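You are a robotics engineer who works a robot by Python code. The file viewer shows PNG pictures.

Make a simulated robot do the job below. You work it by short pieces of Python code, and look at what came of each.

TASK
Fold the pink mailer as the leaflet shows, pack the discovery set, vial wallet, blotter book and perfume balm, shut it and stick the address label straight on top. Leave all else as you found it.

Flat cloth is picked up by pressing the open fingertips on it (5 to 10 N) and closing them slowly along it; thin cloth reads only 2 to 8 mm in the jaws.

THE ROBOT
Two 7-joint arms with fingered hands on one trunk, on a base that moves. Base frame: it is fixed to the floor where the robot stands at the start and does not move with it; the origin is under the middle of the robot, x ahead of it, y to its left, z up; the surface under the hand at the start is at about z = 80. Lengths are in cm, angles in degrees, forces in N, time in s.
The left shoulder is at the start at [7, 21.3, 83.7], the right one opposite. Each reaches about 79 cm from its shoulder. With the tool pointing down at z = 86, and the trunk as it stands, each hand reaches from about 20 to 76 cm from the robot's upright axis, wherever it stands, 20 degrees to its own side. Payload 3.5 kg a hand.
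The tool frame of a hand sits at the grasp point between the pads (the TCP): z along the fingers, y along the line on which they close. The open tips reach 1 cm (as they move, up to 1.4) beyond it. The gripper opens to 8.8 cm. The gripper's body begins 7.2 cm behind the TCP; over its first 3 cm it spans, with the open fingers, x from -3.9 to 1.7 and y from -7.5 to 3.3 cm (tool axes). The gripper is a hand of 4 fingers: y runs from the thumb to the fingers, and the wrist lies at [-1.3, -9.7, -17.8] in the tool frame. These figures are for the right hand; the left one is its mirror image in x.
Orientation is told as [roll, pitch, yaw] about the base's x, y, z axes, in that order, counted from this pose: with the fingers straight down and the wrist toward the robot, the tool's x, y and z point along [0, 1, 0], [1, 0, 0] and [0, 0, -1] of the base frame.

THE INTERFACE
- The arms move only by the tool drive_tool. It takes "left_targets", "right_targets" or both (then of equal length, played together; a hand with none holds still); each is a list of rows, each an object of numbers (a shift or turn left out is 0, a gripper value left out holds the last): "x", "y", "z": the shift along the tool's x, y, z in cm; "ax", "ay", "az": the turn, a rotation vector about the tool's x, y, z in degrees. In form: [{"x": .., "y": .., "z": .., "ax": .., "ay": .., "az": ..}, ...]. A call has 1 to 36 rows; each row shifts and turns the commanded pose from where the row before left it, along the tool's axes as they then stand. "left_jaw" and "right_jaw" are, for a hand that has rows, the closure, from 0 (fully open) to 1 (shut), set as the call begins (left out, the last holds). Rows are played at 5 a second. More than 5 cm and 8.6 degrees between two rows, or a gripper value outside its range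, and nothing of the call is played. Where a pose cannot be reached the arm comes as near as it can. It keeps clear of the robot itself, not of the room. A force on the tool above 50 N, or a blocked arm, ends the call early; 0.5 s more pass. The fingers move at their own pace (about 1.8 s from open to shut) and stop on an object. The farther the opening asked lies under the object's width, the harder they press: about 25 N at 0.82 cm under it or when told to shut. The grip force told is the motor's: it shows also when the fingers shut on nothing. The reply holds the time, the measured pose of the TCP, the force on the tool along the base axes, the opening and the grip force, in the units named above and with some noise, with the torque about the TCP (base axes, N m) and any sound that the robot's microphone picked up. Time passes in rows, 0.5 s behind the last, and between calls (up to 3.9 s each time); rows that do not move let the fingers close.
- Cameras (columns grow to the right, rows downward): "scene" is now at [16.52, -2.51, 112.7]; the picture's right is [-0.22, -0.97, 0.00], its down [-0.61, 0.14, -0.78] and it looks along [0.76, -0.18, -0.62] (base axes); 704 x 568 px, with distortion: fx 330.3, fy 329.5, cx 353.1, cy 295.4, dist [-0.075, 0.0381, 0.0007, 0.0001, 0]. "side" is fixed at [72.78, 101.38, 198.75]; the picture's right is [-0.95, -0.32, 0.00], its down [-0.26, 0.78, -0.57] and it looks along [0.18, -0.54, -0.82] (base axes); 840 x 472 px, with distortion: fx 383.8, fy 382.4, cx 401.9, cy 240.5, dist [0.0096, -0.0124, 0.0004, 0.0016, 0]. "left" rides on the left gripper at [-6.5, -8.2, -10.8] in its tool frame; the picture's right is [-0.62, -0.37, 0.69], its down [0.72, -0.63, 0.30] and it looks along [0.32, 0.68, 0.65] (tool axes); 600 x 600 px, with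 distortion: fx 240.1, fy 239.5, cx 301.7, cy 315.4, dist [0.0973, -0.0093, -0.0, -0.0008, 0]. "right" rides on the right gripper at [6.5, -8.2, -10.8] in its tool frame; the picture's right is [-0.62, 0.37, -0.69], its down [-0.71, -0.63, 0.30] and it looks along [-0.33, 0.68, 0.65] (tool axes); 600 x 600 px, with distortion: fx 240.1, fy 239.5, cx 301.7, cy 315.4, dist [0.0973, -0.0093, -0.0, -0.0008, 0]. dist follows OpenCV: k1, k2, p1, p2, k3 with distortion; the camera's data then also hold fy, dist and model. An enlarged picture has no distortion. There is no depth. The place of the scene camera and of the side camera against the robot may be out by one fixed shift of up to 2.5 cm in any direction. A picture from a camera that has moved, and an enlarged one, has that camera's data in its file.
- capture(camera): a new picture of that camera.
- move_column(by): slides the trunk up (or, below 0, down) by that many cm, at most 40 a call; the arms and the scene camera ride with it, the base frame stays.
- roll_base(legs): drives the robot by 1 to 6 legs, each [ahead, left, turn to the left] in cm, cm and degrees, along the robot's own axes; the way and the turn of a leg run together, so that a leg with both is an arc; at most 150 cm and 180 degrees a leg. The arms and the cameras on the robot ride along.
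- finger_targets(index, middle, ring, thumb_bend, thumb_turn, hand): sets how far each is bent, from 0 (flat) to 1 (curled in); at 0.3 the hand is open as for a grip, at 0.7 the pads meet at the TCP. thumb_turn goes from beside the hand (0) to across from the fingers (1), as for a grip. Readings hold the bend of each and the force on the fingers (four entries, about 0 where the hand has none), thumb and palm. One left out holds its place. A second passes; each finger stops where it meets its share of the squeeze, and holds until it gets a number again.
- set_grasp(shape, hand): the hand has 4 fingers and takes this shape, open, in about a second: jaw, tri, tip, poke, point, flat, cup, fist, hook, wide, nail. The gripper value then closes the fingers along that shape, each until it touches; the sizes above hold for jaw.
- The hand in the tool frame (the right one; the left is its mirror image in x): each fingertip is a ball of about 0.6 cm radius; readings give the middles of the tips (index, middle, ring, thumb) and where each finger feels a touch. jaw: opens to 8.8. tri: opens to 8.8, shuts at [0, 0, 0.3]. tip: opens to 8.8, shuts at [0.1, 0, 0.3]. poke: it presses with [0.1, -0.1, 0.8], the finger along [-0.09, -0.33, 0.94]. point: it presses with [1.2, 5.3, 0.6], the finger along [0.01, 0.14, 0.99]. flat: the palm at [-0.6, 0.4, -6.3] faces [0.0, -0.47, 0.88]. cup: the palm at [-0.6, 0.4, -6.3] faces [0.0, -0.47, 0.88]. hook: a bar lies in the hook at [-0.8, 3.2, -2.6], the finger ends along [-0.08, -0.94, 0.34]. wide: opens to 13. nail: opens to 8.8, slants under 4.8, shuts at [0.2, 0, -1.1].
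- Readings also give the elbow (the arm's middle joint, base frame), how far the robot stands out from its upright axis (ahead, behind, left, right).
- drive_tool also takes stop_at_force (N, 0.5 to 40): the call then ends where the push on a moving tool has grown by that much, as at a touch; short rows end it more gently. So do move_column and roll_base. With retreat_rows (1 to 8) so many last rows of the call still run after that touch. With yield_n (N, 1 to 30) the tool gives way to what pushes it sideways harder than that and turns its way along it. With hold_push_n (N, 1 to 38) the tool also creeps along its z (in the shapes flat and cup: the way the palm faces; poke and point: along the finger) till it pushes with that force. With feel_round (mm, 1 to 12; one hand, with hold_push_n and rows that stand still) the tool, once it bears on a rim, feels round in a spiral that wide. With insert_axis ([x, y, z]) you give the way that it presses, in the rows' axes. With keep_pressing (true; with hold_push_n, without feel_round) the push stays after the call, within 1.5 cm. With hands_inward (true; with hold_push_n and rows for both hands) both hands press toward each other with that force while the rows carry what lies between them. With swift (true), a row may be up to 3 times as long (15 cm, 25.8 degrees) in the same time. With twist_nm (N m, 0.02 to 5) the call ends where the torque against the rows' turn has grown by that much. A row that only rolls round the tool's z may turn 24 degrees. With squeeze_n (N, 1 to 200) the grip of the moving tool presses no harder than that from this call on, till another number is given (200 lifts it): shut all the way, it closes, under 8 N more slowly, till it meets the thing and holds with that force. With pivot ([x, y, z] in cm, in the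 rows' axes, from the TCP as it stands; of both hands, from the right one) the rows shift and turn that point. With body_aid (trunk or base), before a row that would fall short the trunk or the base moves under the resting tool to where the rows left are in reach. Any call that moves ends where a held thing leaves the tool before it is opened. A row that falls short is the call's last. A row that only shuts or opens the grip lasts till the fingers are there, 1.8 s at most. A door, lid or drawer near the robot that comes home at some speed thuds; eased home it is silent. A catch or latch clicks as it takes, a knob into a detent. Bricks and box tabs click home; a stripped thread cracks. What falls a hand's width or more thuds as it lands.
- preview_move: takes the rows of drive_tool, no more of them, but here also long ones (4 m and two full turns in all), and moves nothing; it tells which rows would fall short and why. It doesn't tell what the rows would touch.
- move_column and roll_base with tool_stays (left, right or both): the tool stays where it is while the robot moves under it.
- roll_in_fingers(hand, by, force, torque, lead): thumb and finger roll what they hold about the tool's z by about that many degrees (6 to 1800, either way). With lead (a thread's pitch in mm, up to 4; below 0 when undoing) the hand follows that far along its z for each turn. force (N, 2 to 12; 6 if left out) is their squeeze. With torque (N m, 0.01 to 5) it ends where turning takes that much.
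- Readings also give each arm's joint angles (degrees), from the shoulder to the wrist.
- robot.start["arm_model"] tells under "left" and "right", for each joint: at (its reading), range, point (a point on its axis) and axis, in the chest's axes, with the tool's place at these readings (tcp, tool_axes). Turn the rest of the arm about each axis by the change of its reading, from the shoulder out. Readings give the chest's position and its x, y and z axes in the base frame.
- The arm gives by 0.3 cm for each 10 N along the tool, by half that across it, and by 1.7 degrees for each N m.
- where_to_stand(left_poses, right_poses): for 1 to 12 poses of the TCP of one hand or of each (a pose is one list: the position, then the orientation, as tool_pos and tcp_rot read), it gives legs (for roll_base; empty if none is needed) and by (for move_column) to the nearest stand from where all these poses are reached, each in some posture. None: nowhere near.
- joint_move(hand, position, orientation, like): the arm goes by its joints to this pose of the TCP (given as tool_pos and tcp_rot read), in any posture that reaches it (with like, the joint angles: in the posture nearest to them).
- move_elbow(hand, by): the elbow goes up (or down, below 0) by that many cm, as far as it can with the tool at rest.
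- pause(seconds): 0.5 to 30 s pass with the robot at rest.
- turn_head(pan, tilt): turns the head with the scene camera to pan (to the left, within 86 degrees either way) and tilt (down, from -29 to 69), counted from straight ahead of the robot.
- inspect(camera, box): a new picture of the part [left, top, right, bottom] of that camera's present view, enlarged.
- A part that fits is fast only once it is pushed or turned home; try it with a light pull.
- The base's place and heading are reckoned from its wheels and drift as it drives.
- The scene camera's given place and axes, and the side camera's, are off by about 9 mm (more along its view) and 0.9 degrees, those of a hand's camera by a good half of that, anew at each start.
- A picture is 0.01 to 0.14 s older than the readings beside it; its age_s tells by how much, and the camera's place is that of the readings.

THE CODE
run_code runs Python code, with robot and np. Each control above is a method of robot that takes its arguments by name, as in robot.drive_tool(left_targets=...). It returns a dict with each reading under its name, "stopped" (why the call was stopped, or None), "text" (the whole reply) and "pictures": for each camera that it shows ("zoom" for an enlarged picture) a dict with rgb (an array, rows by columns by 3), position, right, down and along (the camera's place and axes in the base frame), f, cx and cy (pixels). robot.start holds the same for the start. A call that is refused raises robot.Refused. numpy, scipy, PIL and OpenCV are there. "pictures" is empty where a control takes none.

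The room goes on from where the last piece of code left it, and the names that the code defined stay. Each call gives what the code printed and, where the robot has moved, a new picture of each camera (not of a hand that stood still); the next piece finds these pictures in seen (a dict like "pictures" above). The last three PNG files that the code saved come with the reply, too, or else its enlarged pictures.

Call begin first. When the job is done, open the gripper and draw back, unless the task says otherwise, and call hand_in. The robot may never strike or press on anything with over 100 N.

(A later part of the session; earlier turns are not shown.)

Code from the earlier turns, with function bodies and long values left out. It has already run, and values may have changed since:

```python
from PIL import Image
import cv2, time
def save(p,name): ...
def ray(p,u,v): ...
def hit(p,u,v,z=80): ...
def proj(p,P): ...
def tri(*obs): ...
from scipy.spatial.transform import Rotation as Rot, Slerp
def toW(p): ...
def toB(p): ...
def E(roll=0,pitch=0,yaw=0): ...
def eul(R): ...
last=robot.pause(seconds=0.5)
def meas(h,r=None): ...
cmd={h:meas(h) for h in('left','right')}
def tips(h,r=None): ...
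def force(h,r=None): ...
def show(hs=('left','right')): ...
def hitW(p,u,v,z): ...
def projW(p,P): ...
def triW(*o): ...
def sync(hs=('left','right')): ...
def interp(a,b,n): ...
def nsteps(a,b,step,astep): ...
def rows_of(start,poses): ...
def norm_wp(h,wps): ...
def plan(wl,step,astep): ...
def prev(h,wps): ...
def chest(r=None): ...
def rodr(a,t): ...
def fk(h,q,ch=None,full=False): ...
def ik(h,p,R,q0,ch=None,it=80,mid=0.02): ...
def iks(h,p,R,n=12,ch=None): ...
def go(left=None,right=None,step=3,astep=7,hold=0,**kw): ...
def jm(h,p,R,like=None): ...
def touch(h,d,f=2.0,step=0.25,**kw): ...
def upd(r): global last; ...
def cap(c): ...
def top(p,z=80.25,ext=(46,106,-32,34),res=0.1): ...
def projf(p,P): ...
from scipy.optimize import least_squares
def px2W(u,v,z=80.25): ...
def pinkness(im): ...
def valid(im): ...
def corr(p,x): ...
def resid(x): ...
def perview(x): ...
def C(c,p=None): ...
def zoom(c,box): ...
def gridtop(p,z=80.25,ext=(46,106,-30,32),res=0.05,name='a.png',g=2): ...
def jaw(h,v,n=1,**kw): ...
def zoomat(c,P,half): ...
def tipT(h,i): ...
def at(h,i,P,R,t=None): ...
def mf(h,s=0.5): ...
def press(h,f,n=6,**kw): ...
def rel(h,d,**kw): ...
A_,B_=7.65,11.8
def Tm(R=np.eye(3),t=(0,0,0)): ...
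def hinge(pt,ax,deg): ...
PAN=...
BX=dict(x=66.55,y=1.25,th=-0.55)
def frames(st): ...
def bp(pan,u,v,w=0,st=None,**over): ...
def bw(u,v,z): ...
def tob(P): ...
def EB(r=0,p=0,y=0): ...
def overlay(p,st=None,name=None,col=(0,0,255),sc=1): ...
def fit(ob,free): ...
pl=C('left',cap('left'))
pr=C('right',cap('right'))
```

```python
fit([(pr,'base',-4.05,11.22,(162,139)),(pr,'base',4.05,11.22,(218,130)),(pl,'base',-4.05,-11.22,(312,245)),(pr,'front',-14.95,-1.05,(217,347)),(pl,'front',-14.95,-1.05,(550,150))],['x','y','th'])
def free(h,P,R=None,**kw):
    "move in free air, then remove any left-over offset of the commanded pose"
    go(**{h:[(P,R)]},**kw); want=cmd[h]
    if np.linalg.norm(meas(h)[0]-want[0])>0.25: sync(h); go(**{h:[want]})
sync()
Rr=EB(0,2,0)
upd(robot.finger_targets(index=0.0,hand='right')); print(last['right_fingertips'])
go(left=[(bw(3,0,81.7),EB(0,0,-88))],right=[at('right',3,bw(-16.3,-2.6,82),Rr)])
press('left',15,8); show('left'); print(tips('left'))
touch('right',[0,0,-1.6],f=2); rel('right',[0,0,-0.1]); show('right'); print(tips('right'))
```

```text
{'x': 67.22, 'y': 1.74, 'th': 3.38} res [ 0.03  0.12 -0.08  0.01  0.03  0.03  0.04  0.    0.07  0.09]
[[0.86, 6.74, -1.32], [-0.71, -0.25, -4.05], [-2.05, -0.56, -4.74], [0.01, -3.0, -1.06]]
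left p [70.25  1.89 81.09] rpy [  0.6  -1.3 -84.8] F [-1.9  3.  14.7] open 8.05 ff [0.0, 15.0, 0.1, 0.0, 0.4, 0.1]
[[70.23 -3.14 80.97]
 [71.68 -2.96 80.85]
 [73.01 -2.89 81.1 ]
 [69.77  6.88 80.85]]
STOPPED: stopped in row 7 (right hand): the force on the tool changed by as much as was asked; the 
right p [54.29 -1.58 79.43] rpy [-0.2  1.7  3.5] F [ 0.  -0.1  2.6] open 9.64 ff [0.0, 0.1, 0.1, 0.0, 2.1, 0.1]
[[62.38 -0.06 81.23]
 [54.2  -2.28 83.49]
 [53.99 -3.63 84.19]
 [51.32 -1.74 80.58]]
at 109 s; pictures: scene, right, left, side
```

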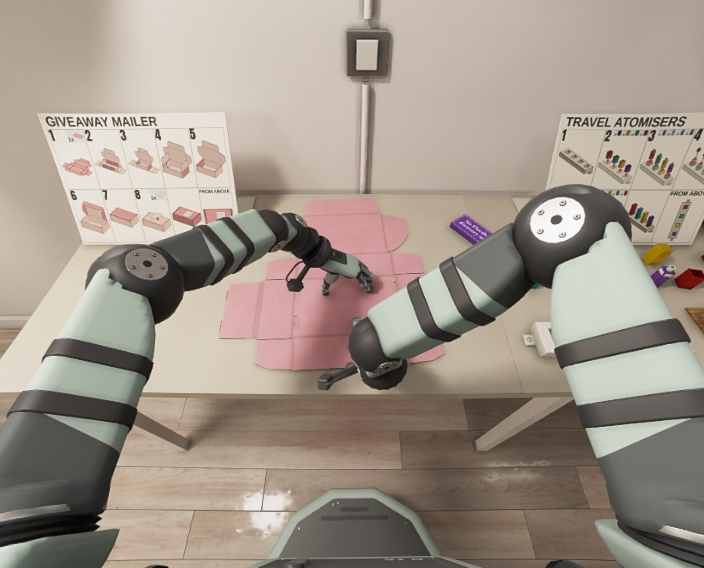

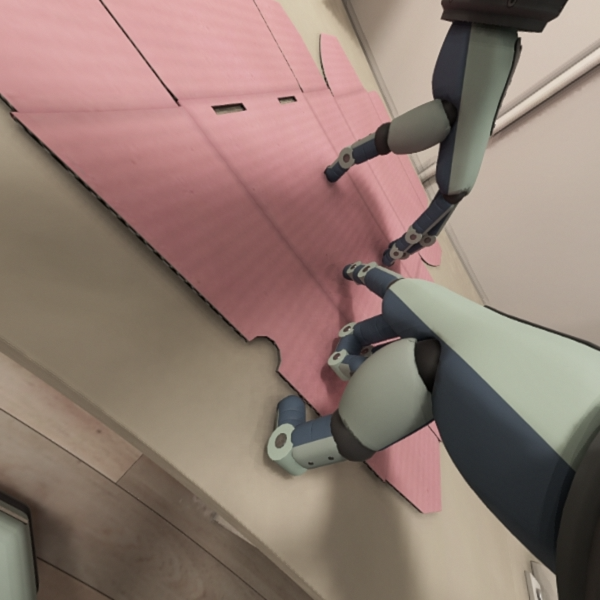

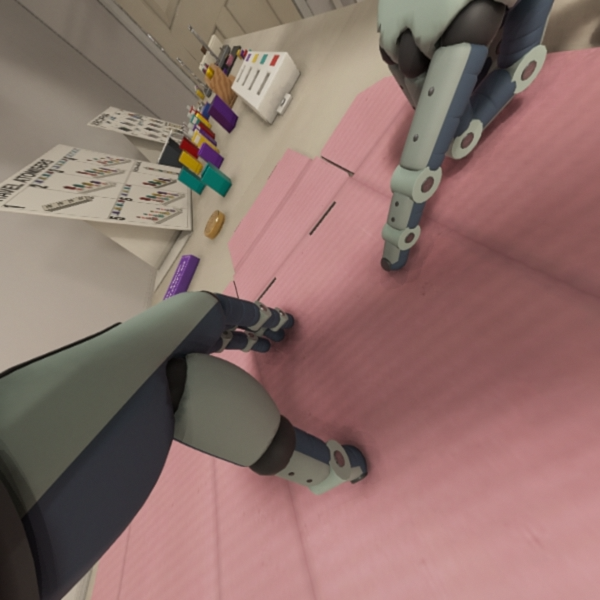

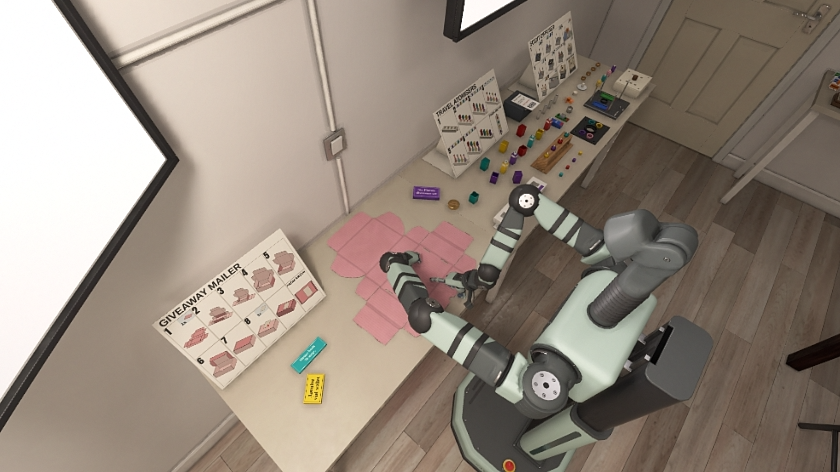

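```python
def rep(h,i): print('F',force(h).round(1),'tip',tob(tips(h)[i]),'ff',last[h+'_finger forces'],'| other F',force('left' if h=='right' else 'right').round(1))
def relb(h,d,**kw): return rel(h,Rot.from_euler('z',BX['th'],degrees=True).as_matrix()@np.array(d,float),**kw)
for i in range(10):
    relb('right',[0.3,0,0],step=0.15,hold=2); rep('right',3)
    if force('right')[0]<-9: break
save(zoomat('right',tips('right')[3],70),'a.png')
for i in range(3):
    relb('right',[0.06,0,0.35],step=0.12,hold=1); rep('right',3)
save(zoomat('right',tips('right')[3],70),'b.png')
```

```text
F [-1.   0.7  4.2] tip [-16.1   -2.61  80.78] ff [0.1, 0.1, 0.0, 0.0, 4.2, 0.0] | other F [-1.3  2.6 13.5]
F [-1.1  0.4  4.1] tip [-15.79  -2.66  80.68] ff [0.0, 0.0, 0.1, 0.1, 3.8, 0.0] | other F [-2.1  2.4 14. ]
F [-2.7  0.1  5.8] tip [-15.57  -2.56  80.61] ff [0.1, 0.0, 0.0, 0.0, 6.4, 0.1] | other F [-1.3  2.2 14.1]
F [-4.2 -0.   4.1] tip [-15.31  -2.63  80.74] ff [0.0, 0.0, 0.0, 0.0, 5.7, 0.0] | other F [-1.7  2.1 13.8]
F [-6.7 -0.7  7.5] tip [-15.16  -2.61  80.88] ff [0.0, 0.0, 0.0, 0.1, 9.1, 0.0] | other F [-1.1  2.4 15.4]
  off right [-0.48  0.01  0.1 ] 0.6
F [-8.8 -0.2  8.3] tip [-15.1   -2.6   80.85] ff [0.0, 0.0, 0.0, 0.0, 12.0, 0.0] | other F [ 0.8  1.3 13.9]
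  off right [-0.54  0.    0.18] 0.8
F [-10.4  -1.2  11.1] tip [-14.99  -2.5   80.88] ff [0.1, 0.0, 0.1, 0.0, 16.1, 0.0] | other F [ 1.3  0.4 13.4]
  off right [-0.48 -0.02 -0.14] 0.6
F [-8.   0.6  3.6] tip [-14.95  -2.54  80.86] ff [0.0, 0.0, 0.0, 0.0, 10.3, 0.0] | other F [ 1.7  0.2 15.5]
  off right [-0.34  0.05 -0.21] 0.5
F [-9.1 -0.5 -0.2] tip [-14.75  -2.47  81.14] ff [0.0, 0.0, 0.0, 0.0, 7.9, 0.0] | other F [ 1.7 -0.2 14. ]
  off right [-0.28 -0.04 -0.35] 0.6
F [-8.  -0.1  0.1] tip [-14.63  -2.58  81.34] ff [0.0, 0.0, 0.0, 0.0, 8.1, 0.1] | other F [ 2.6  1.  15.1]
at 128 s; pictures: scene, right, side, a.png, b.png
```

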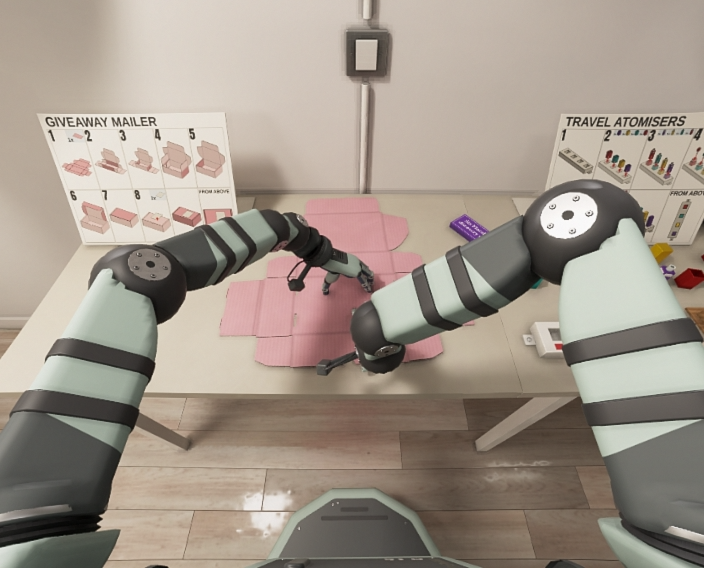

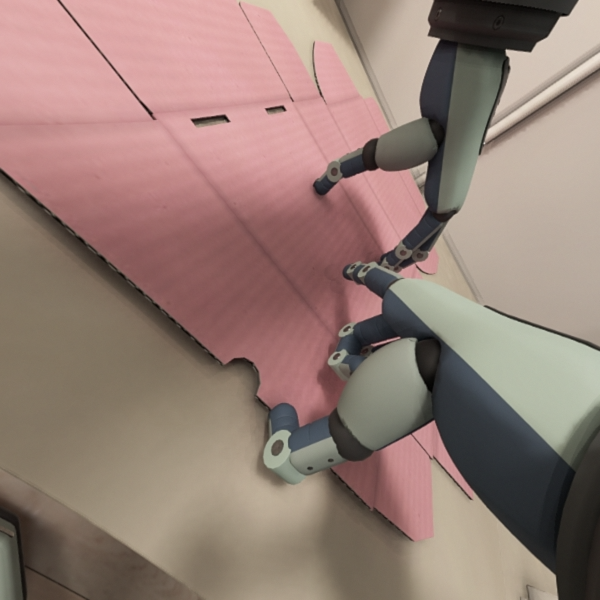

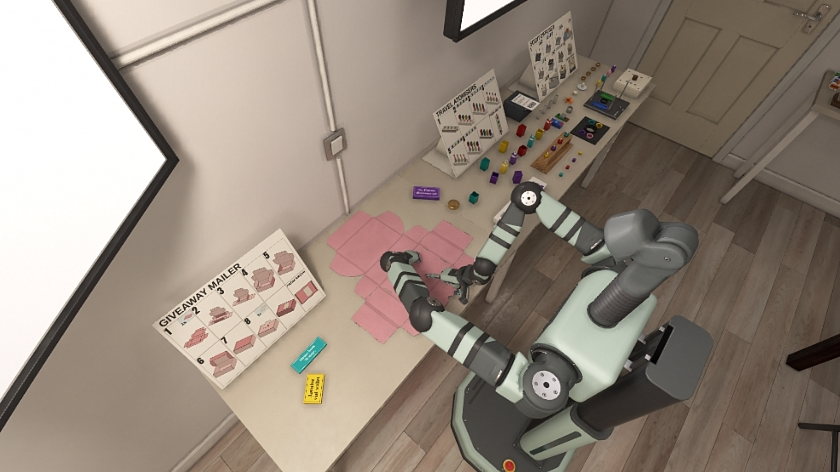

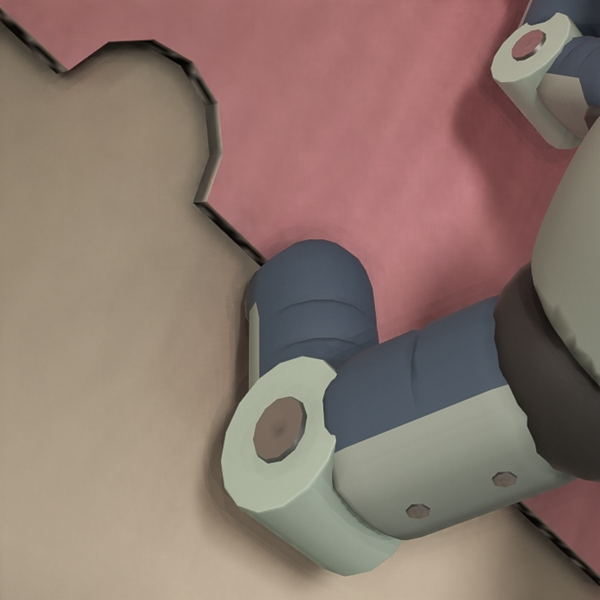

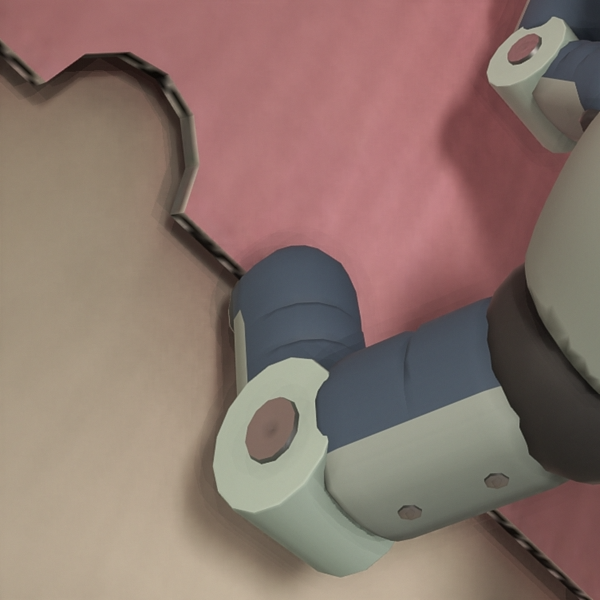

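```python
def arc(h,i,H,ax,da,n,fr=5,k=0.0,gain=0.03,t=None,verbose=True):
    "turn fingertip i about the line (H,ax) by n steps of da, keeping a push fr toward the line; the hand turns k times as much"
    ax=np.array(ax,float); t=tipT(h,i) if t is None else np.array(t); o='left' if h=='right' else 'right'
    for j in range(n):
        p,R=cmd[h]; P=p+R@t; d=P-H; d-=ax*(d@ax); e=d/np.linalg.norm(d)
        dr=np.clip(gain*(force(h)@e-fr),-0.2,0.2) if fr is not None else 0
        P2=H+rodr(ax,np.radians(da))@(P+e*dr-H); R2=rodr(ax,np.radians(da*k))@R
        r=go(**{h:[(P2-R2@t,R2)]},step=0.35,hold=1,quiet=True)
        Pm=tips(h)[i]; d=Pm-H; d-=ax*(d@ax); e=d/np.linalg.norm(d); tg=np.cross(ax,e)
        if verbose: print('tip',tob(Pm),'r %.2f Fr %.1f Ft %.1f'%(np.linalg.norm(d),force(h)@e,force(h)@tg),'oth',force(o).round(1))
        if r['stopped']: break
def go(left=None,right=None,step=3,astep=7,hold=0,quiet=False,**kw):
    wl={h:w for h,w in(('left',left),('right',right)) if w is not None}
    P=plan(wl,step,astep)
    for h in P: P[h]+=[P[h][-1]]*hold
    n=len(next(iter(P.values())))
    for i in range(0,n,36):
        a={h+'_targets':rows_of(cmd[h],P[h][i:i+36]) for h in P}
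        r=upd(robot.drive_tool(**a,**kw))
        for h in P: cmd[h]=P[h][i:i+36][-1]
        short='out of reach' in r['text']
        if r['stopped'] or short or 'hold_push_n' in kw or 'yield_n' in kw: sync(list(P))
        if r['stopped'] or short: break
    for h in P:
        e=meas(h)[0]-cmd[h][0]; ea=np.degrees(Rot.from_matrix(meas(h)[1].T@cmd[h][1]).magnitude())
        if not quiet and(np.linalg.norm(e)>0.4 or ea>2): print('  off',h,e,round(ea,1))
    return r
def bdir(d): return Rot.from_euler('z',BX['th'],degrees=True).as_matrix()@np.array(d,float)
arc('right',3,bw(-7.25,0,80.1),bdir([0,1,0]),5,8,fr=5,k=0.2)
save(zoomat('left',tips('right')[3],90),'a.png')
```

```text
tip [-14.63  -2.47  81.96] r 7.61 Fr 6.6 Ft -3.4 oth [ 2.6 -0.5 14.9]
tip [-14.39  -2.5   82.48] r 7.52 Fr 7.6 Ft -4.1 oth [ 3.  -0.  14.7]
tip [-13.45  -2.62  83.27] r 6.97 Fr 0.3 Ft 0.0 oth [ 2.6 -0.  15.9]
tip [-13.12  -2.54  83.81] r 6.94 Fr 0.5 Ft -0.3 oth [ 3.3  0.8 15. ]
tip [-12.4   -2.54  84.33] r 6.66 Fr 0.5 Ft -0.7 oth [ 2.5  0.6 15.7]
tip [-12.06  -2.66  84.53] r 6.54 Fr -0.7 Ft -1.0 oth [ 2.7  0.3 14.7]
tip [-11.4   -2.6   84.95] r 6.38 Fr -0.1 Ft 0.5 oth [ 2.4  1.5 15.4]
tip [-10.77  -2.66  85.36] r 6.33 Fr -0.6 Ft 0.4 oth [ 2.4  1.2 14. ]
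at 142 s; pictures: scene, right, side, a.png
```

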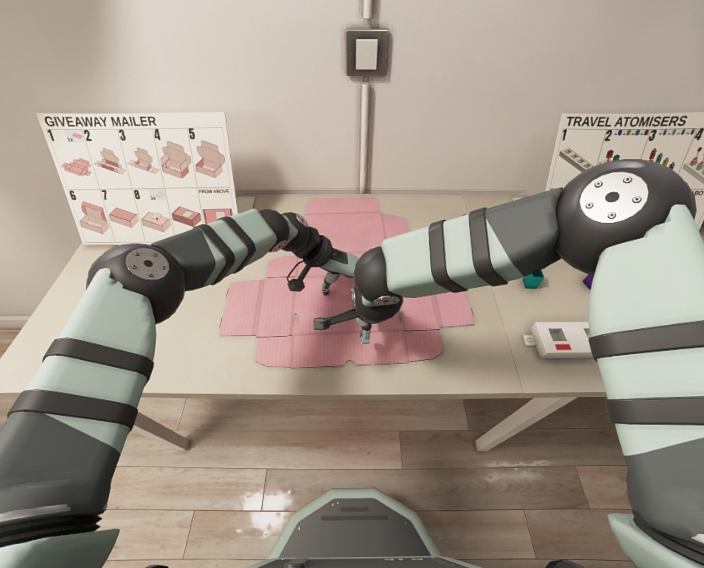

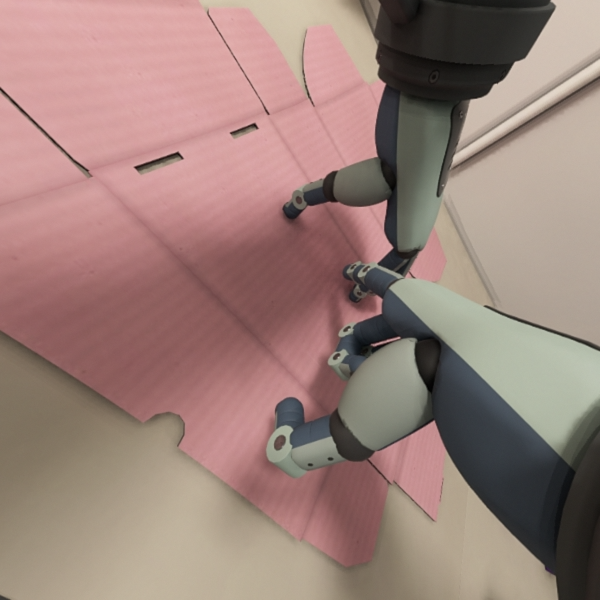

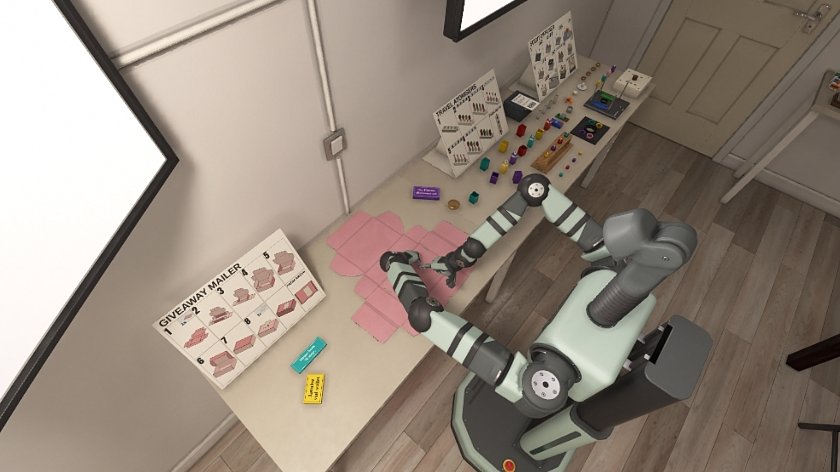

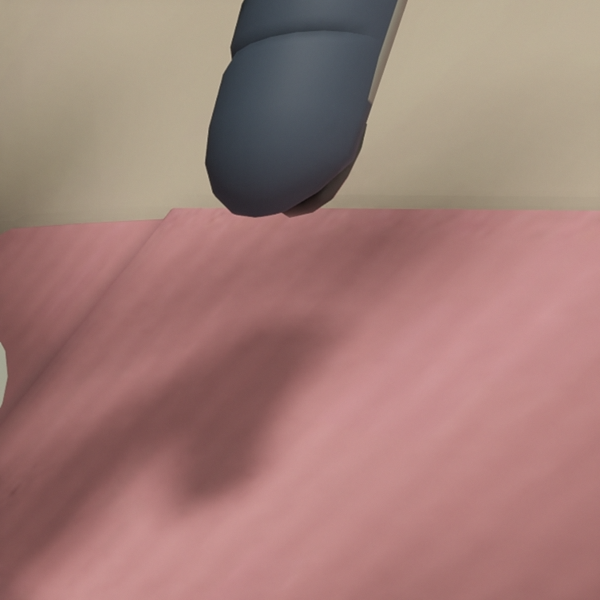

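```python
pr=C('right',cap('right'))
fit([(pr,'base',-4.05,11.22,(159,162)),(pr,'base',4.05,11.22,(243,130)),(pr,'front',-14.95,-1.05,(179,447)),(pr,'front',-14.95,1.05,(141,423)),(pr,'front',-14.95,-11.55,(297,540))],['x','y','th'])
Rr=EB(0,2,0)
go(right=[at('right',3,bw(-16.3,-3.2,85),Rr),at('right',3,bw(-16.3,-3.2,81.5),Rr)])
touch('right',[0,0,-1.6],f=2); rel('right',[0,0,-0.1]); rep('right',3)
relb('right',[0.6,0,0],step=0.15)
for i in range(10):
    relb('right',[0.25,0,0.0],step=0.15,hold=1,quiet=True); rep('right',3)
    if force('right')[0]<-6.5: break
for i in range(3):
    relb('right',[0.06,0,0.3],step=0.12,hold=1,quiet=True); rep('right',3)
tc=np.array([0,-3.0,-1.06])+[0,0.35,0.5]
arc('right',3,bw(-7.45,0,80.1),bdir([0,1,0]),2.5,4,fr=7,k=-2,t=tc)
```

```text
{'x': 67.78, 'y': 1.74, 'th': 2.3} res [-0.04  0.01  0.02  0.01 -0.23 -0.09  0.09 -0.04  0.2   0.08]
STOPPED: stopped in row 5 (right hand): the force on the tool changed by as much as was asked; the 
F [ 0.3 -0.8  0.4] tip [-16.19  -3.16  80.64] ff [0.0, 0.0, 0.0, 0.0, 0.8, 0.1] | other F [ 2.6 -1.  13.9]
F [-1.6 -0.1  1.9] tip [-15.46  -3.13  80.74] ff [0.0, 0.0, 0.1, 0.0, 1.7, 0.0] | other F [ 3.9  0.6 14.7]
F [-3.8 -1.3  2.6] tip [-15.25  -3.22  80.75] ff [0.0, 0.1, 0.1, 0.0, 4.0, 0.0] | other F [ 4.4  1.3 14. ]
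F [-6.7 -0.9  4.2] tip [-15.03  -3.34  80.91] ff [0.0, 0.0, 0.0, 0.0, 7.7, 0.1] | other F [ 3.9  2.1 14.1]
F [-4.3 -1.3 -0.4] tip [-15.1   -3.16  80.88] ff [0.1, 0.0, 0.0, 0.0, 5.8, 0.0] | other F [ 2.9  2.4 15.2]
F [-6.3 -0.3 -1.1] tip [-15.09  -3.04  81.05] ff [0.0, 0.0, 0.0, 0.0, 6.8, 0.1] | other F [ 5.3  0.2 13.1]
F [-5.9 -0.9 -0.8] tip [-15.2   -3.05  81.41] ff [0.0, 0.1, 0.0, 0.0, 7.0, 0.1] | other F [ 4.3  0.3 14. ]
tip [-15.1   -3.35  81.65] r 7.80 Fr 8.1 Ft -2.3 oth [ 4.4  0.5 14.2]
tip [-15.26  -3.03  81.97] r 8.03 Fr 8.4 Ft -2.5 oth [ 4.4  0.9 14.8]
tip [-15.16  -3.08  82.05] r 7.95 Fr 9.5 Ft -3.7 oth [ 4.3 -0.3 14.2]
tip [-15.22  -3.43  82.41] r 8.10 Fr 7.5 Ft -2.5 oth [ 4.9  0.7 15.1]
at 163 s; pictures: scene, right, side
```

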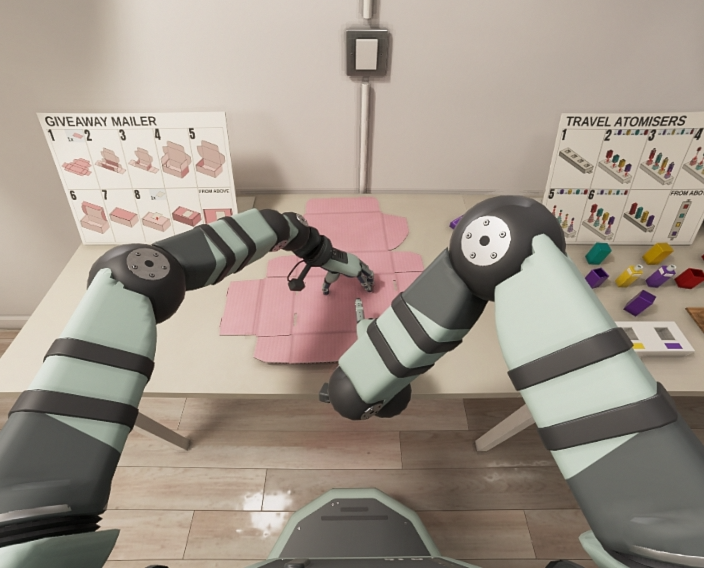

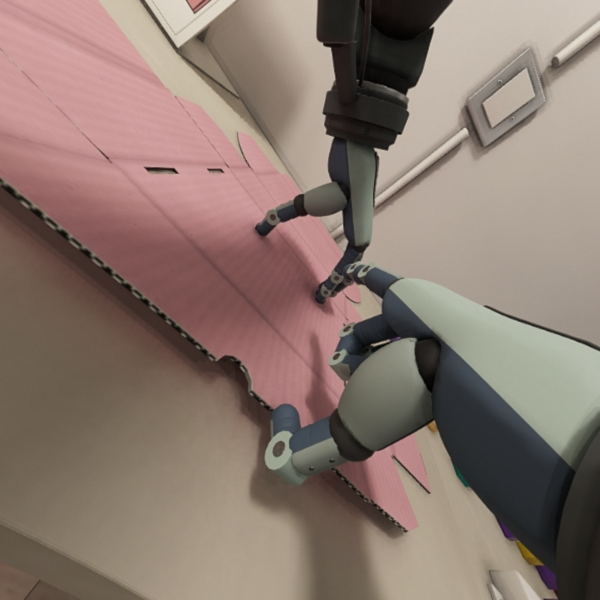

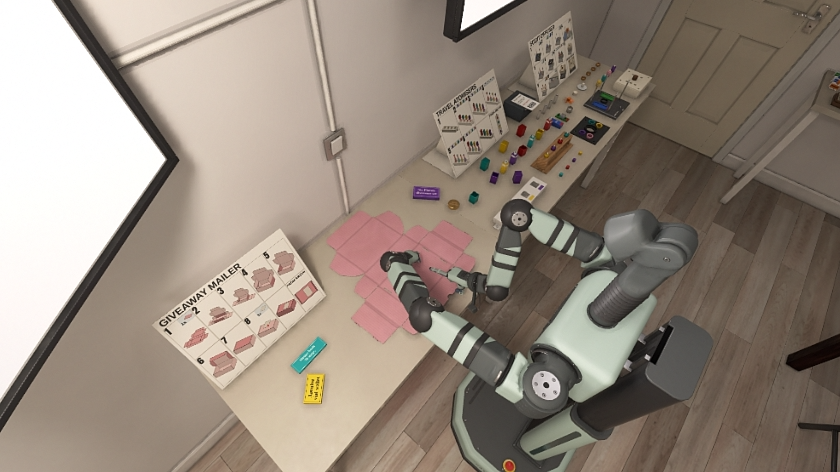

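```python
arc('right',3,bw(-7.45,0,80.1),bdir([0,1,0]),5,8,fr=6,k=0,t=tc)
```

```text
tip [-14.54  -3.34  83.43] r 7.83 Fr -0.2 Ft -0.7 oth [ 2.4  0.4 15.9]
tip [-14.14  -3.31  83.64] r 7.57 Fr 0.2 Ft 0.1 oth [ 2.5  1.  14.6]
tip [-13.79  -3.11  83.99] r 7.44 Fr 0.5 Ft -0.2 oth [ 2.3  1.2 15.2]
tip [-13.32  -3.25  84.34] r 7.24 Fr 0.6 Ft -0.5 oth [ 3.8 -0.  14.7]
tip [-12.95  -3.22  84.82] r 7.25 Fr 0.3 Ft -0.1 oth [ 3.3  1.1 15.3]
tip [-12.32  -3.32  85.14] r 7.01 Fr 0.4 Ft 1.4 oth [ 2.8  0.9 16.2]
tip [-11.68  -3.3   85.18] r 6.60 Fr -0.3 Ft -0.9 oth [ 1.7  2.  15.6]
tip [-11.41  -3.27  85.44] r 6.65 Fr -0.5 Ft -0.5 oth [ 3.2 -0.3 16. ]
at 176 s; pictures: scene, right, side
```

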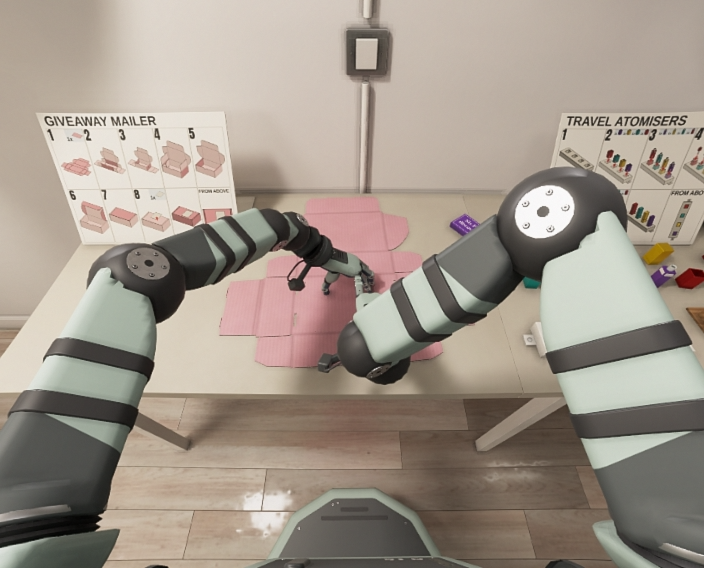

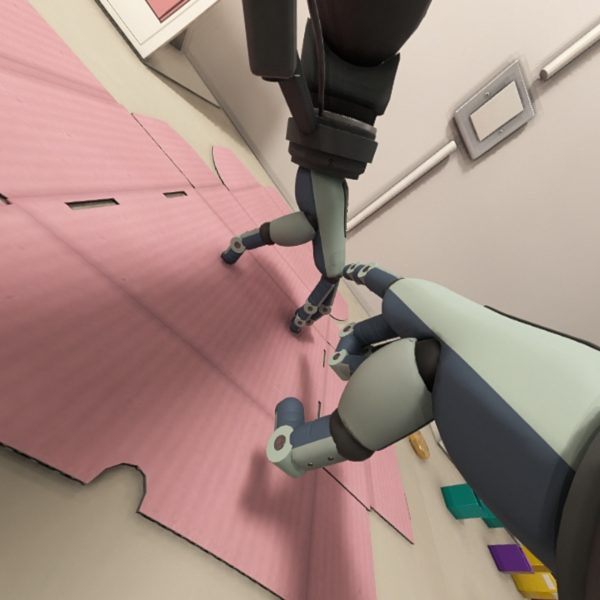

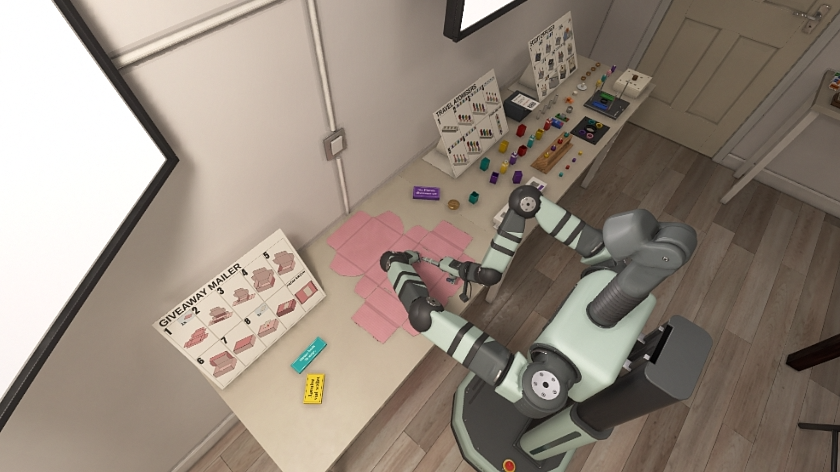

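```python
go(right=[([52,-18,92],E(0,-10,15))])
def rotW(ax,deg): return rodr(np.array(ax,float),np.radians(deg))
print(last['left_finger forces'])
go(left=[(cmd['left'][0],rotW([1,0,0],-1.5)@cmd['left'][1])],hold=3,hold_push_n=10,keep_pressing=True); show('left')
go(left=[(cmd['left'][0]+[-9.5,-0.7,0],rotW([0,0,1],-2.8)@cmd['left'][1])],step=0.5,hold=1,hold_push_n=10,keep_pressing=True); show('left')
BX.update(x=58.4,y=1.1,th=-0.5)
ps=zoom('scene',[200,220,500,430]); overlay(ps,name='a.png')
```

```text
>> right hand out of reach, approached as far as the arm can: row 7 (row 7: joint 4 at its end (1 is at the shoulder); short by 2.3 cm and 2.0 degrees)
[0.0, 12.9, 0.0, 0.0, 3.4, 0.0]
left p [70.38  1.62 81.18] rpy [  0.5  -1.9 -84.6] F [ 1.6 -1.8  9.7] open 7.67 ff [0.0, 3.4, 0.0, 0.0, 6.3, 0.0]
left p [60.78  1.05 81.14] rpy [  0.7  -1.6 -87.3] F [ 3.6  1.5 12.8] open 7.8 ff [0.1, 5.8, 0.0, 0.0, 6.4, 0.1]
at 187 s; pictures: scene, right, left, side, a.png
```

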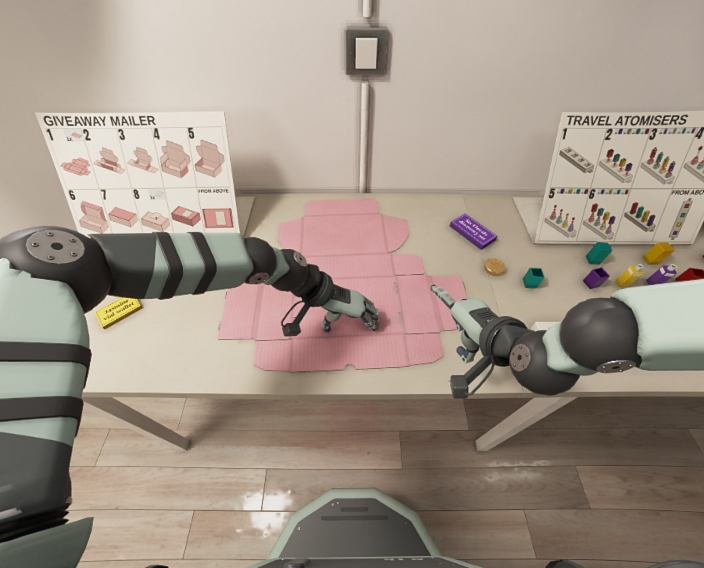

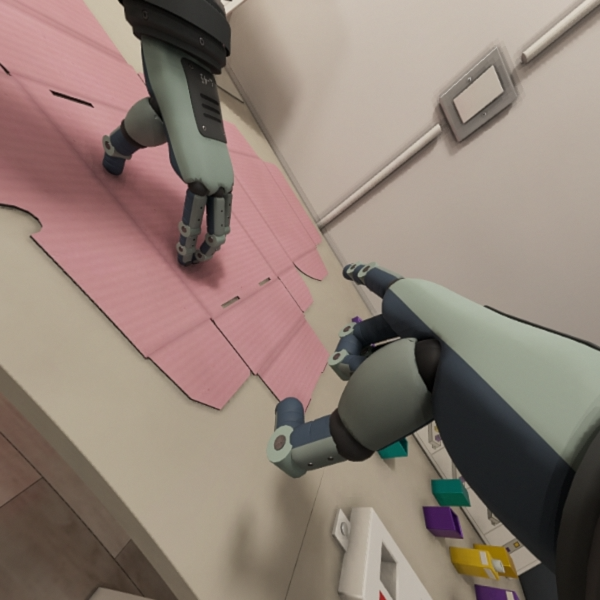

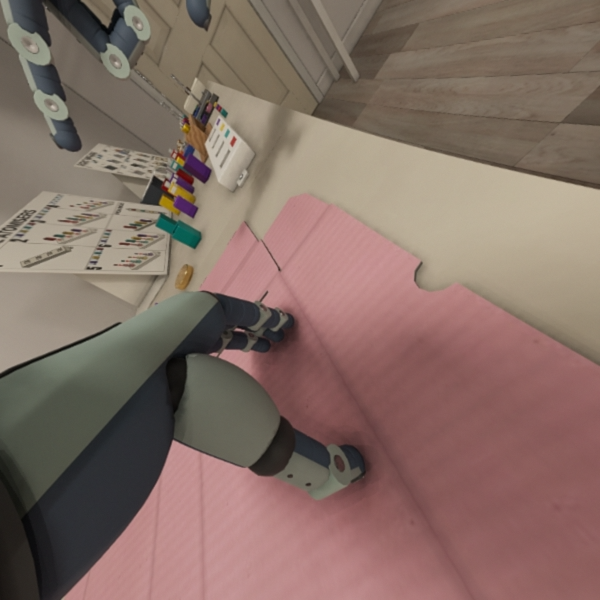

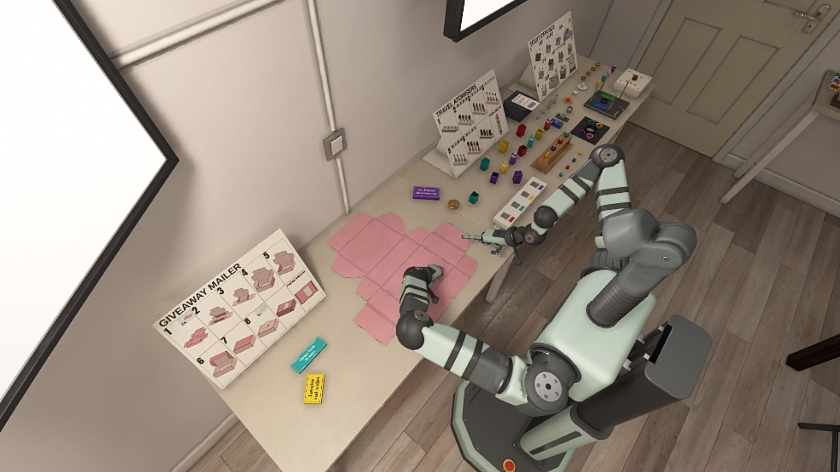

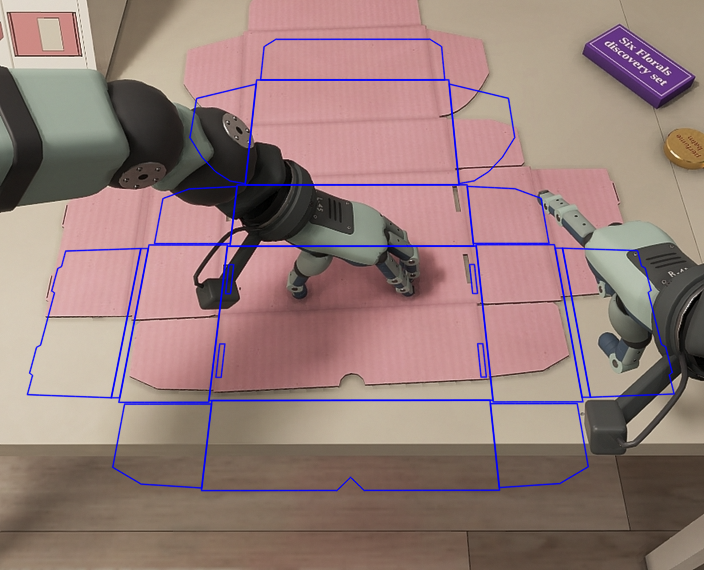

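```python
go(left=[cmd['left'][0]+[0,0,8]]); sync()
upd(robot.roll_base(legs=[[-8,0,0]])); sync()
upd(robot.set_grasp(shape='flat',hand='left')); print(last['left_fingertips'])
upd(robot.set_grasp(shape='flat',hand='right')); print(last['right_fingertips'])
go(left=[([56,20,90],E(0,10,-45))],right=[([56,-18,90],E(0,10,45))])
ps=zoom('scene',[210,190,490,380]); save(ps,'a.png'); show(); print(toW(last['chest position']))
```

```text
off left [-0.17  0.07 -0.63] 0.8
[[-1.04, 7.9, -1.78], [1.0, 8.53, -1.29], [2.75, 7.87, -1.68], [-4.23, 4.38, -3.68]]
[[1.01, 8.11, -2.05], [-1.03, 8.26, -0.9], [-2.66, 7.49, -1.26], [4.06, 4.17, -3.81]]
left p [56.03 20.   90.25] rpy [  0.1  10.1 -45.2] F [-0.5  0.2  0.5] open 8.07 ff [0.0, 0.0, 0.0, 0.1, 0.0, 0.0]
right p [ 56.   -17.91  90.28] rpy [-0.2 10.  44.9] F [0.6 0.8 0.3] open 0.01 ff [0.0, 0.0, 0.0, 0.1, 0.0, 0.1]
[  3.49   0.29 112.94]
at 197 s; pictures: scene, right, left, side, a.png
```

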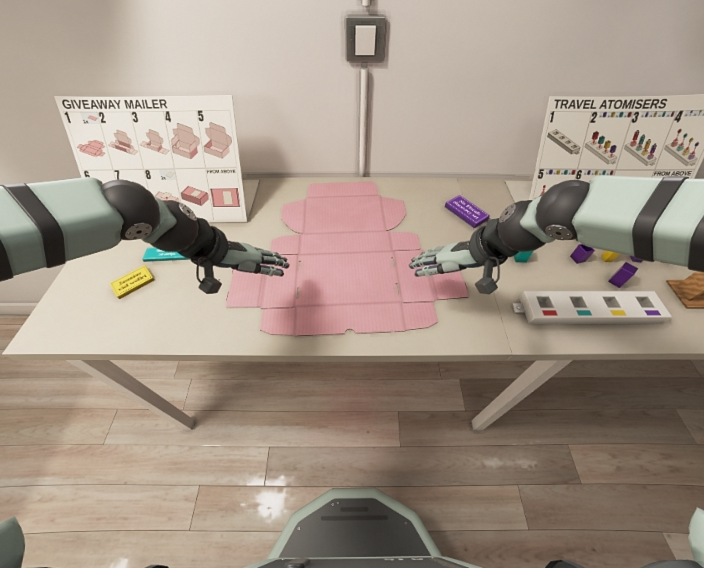

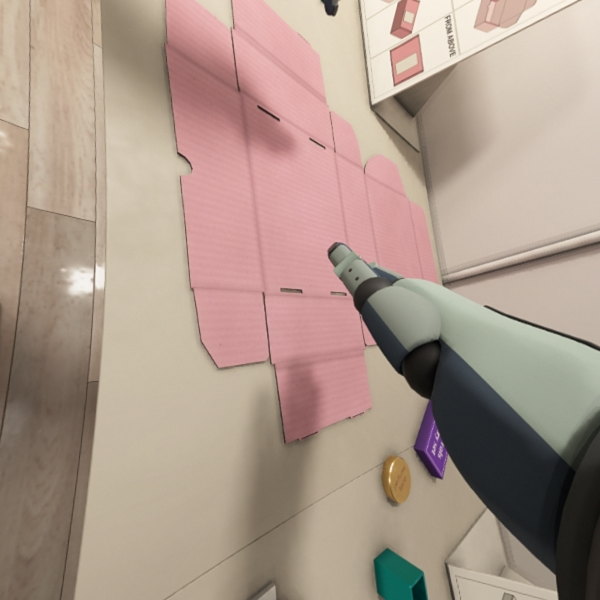

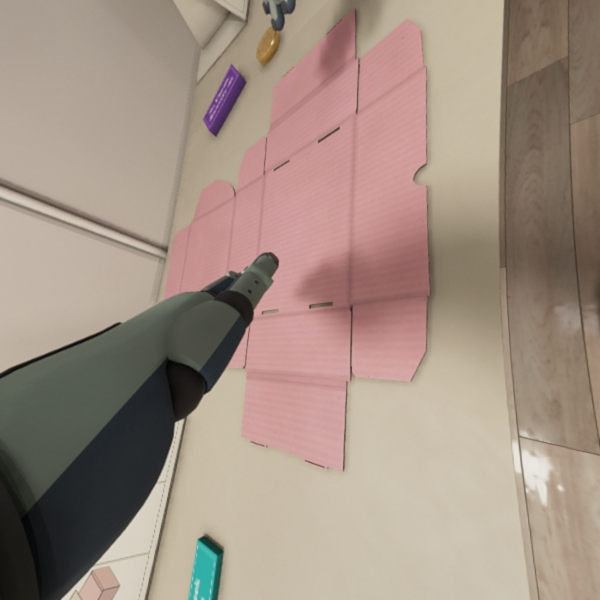

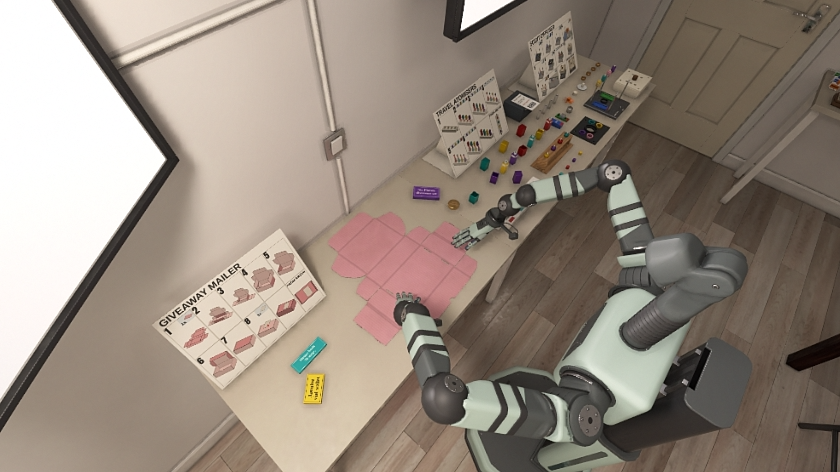

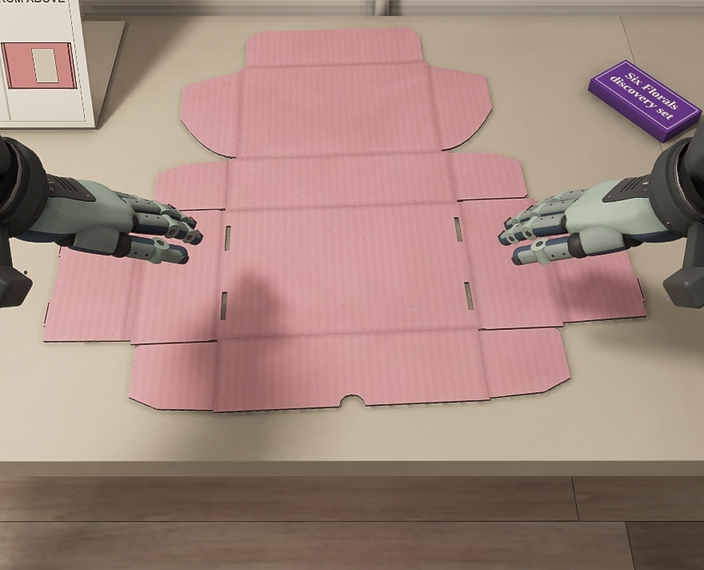

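```python
pl=C('left');pr=C('right')
BX.update(x=67,y=1.5,th=2)
fit([(ps,'base',-4.05,11.22,(223.5,306)),(ps,'base',4.05,11.22,(228,238)),(ps,'base',-4.05,-11.22,(468.5,296)),(ps,'base',4.05,-11.22,(458,229)),
(pl,'base',-4.05,11.22,(321,305)),(pl,'base',-4.05,-11.22,(329,135)),(pr,'base',-4.05,-11.22,(291,290)),(pr,'base',-4.05,11.22,(268.5,113)),
(pl,'front',-14.95,11.55,(430,297)),(pr,'front',-14.95,-11.55,(190,289)),(ps,'front',-14.95,11.55,(215,410)),(ps,'front',-14.95,-11.55,(491,399))],['x','y','th','front'])
RL,RR=EB(0,5,-45),EB(0,5,45)
go(left=[at('left',1,bw(2,8,82),RL)],right=[at('right',1,bw(2,-8,82),RR)])
for h in('left','right'):
    touch(h,[0,0,-2],f=2.5); rel(h,[0,0,-0.25],hold=1); rep(h,1)
def carry(dx,dy,dth,hs=('left','right'),**kw):
    c=bw(0,0,80); Q=rotW([0,0,1],dth)
    r=go(**{h:[(c+[dx,dy,0]+Q@(cmd[h][0]-c),Q@cmd[h][1])] for h in hs},**kw)
    BX['x']+=dx;BX['y']+=dy;BX['th']+=dth
carry(58.2-BX['x'],0.8-BX['y'],-0.5-BX['th'],step=0.5); rep('left',1); rep('right',1)
ps=zoom('scene',[210,200,490,400]); overlay(ps,name='a.png')
```

```text
{'x': 66.95, 'y': 1.68, 'th': 2.39, 'front': 0.48} res [-0.01  0.   -0.08  0.03  0.01  0.   -0.01  0.05  0.1   0.09  0.1   0.09  0.03  0.15  0.11  0.27  0.1  -0.16  0.12 -0.12 -0.14  0.16 -0.15  0.04]
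STOPPED: stopped in row 8 (left hand): the force on the tool changed by as much as was asked; the c
F [-0.4  0.7  3.6] tip [ 2.16  7.86 80.67] ff [0.1, 3.3, 0.0, 0.0, 0.0, 0.0] | other F [-0.6  0.3 -0.1]
STOPPED: stopped in row 8 (right hand): the force on the tool changed by as much as was asked; the 
F [-0.2 -0.1  3.9] tip [ 2.13 -7.92 80.69] ff [0.1, 2.9, 0.1, 0.0, 0.0, 0.0] | other F [-0.5  0.4 -0.3]
F [0.2 0.8 2.8] tip [ 2.11  8.03 80.7 ] ff [0.1, 2.4, 0.1, 0.0, 0.0, 0.1] | other F [1.4 0.9 3.3]
F [1.4 0.9 3.3] tip [ 2.06 -7.92 80.73] ff [0.0, 3.6, 0.1, 0.0, 0.0, 0.0] | other F [0.2 0.8 2.8]
at 209 s; pictures: scene, right, left, side, a.png
```

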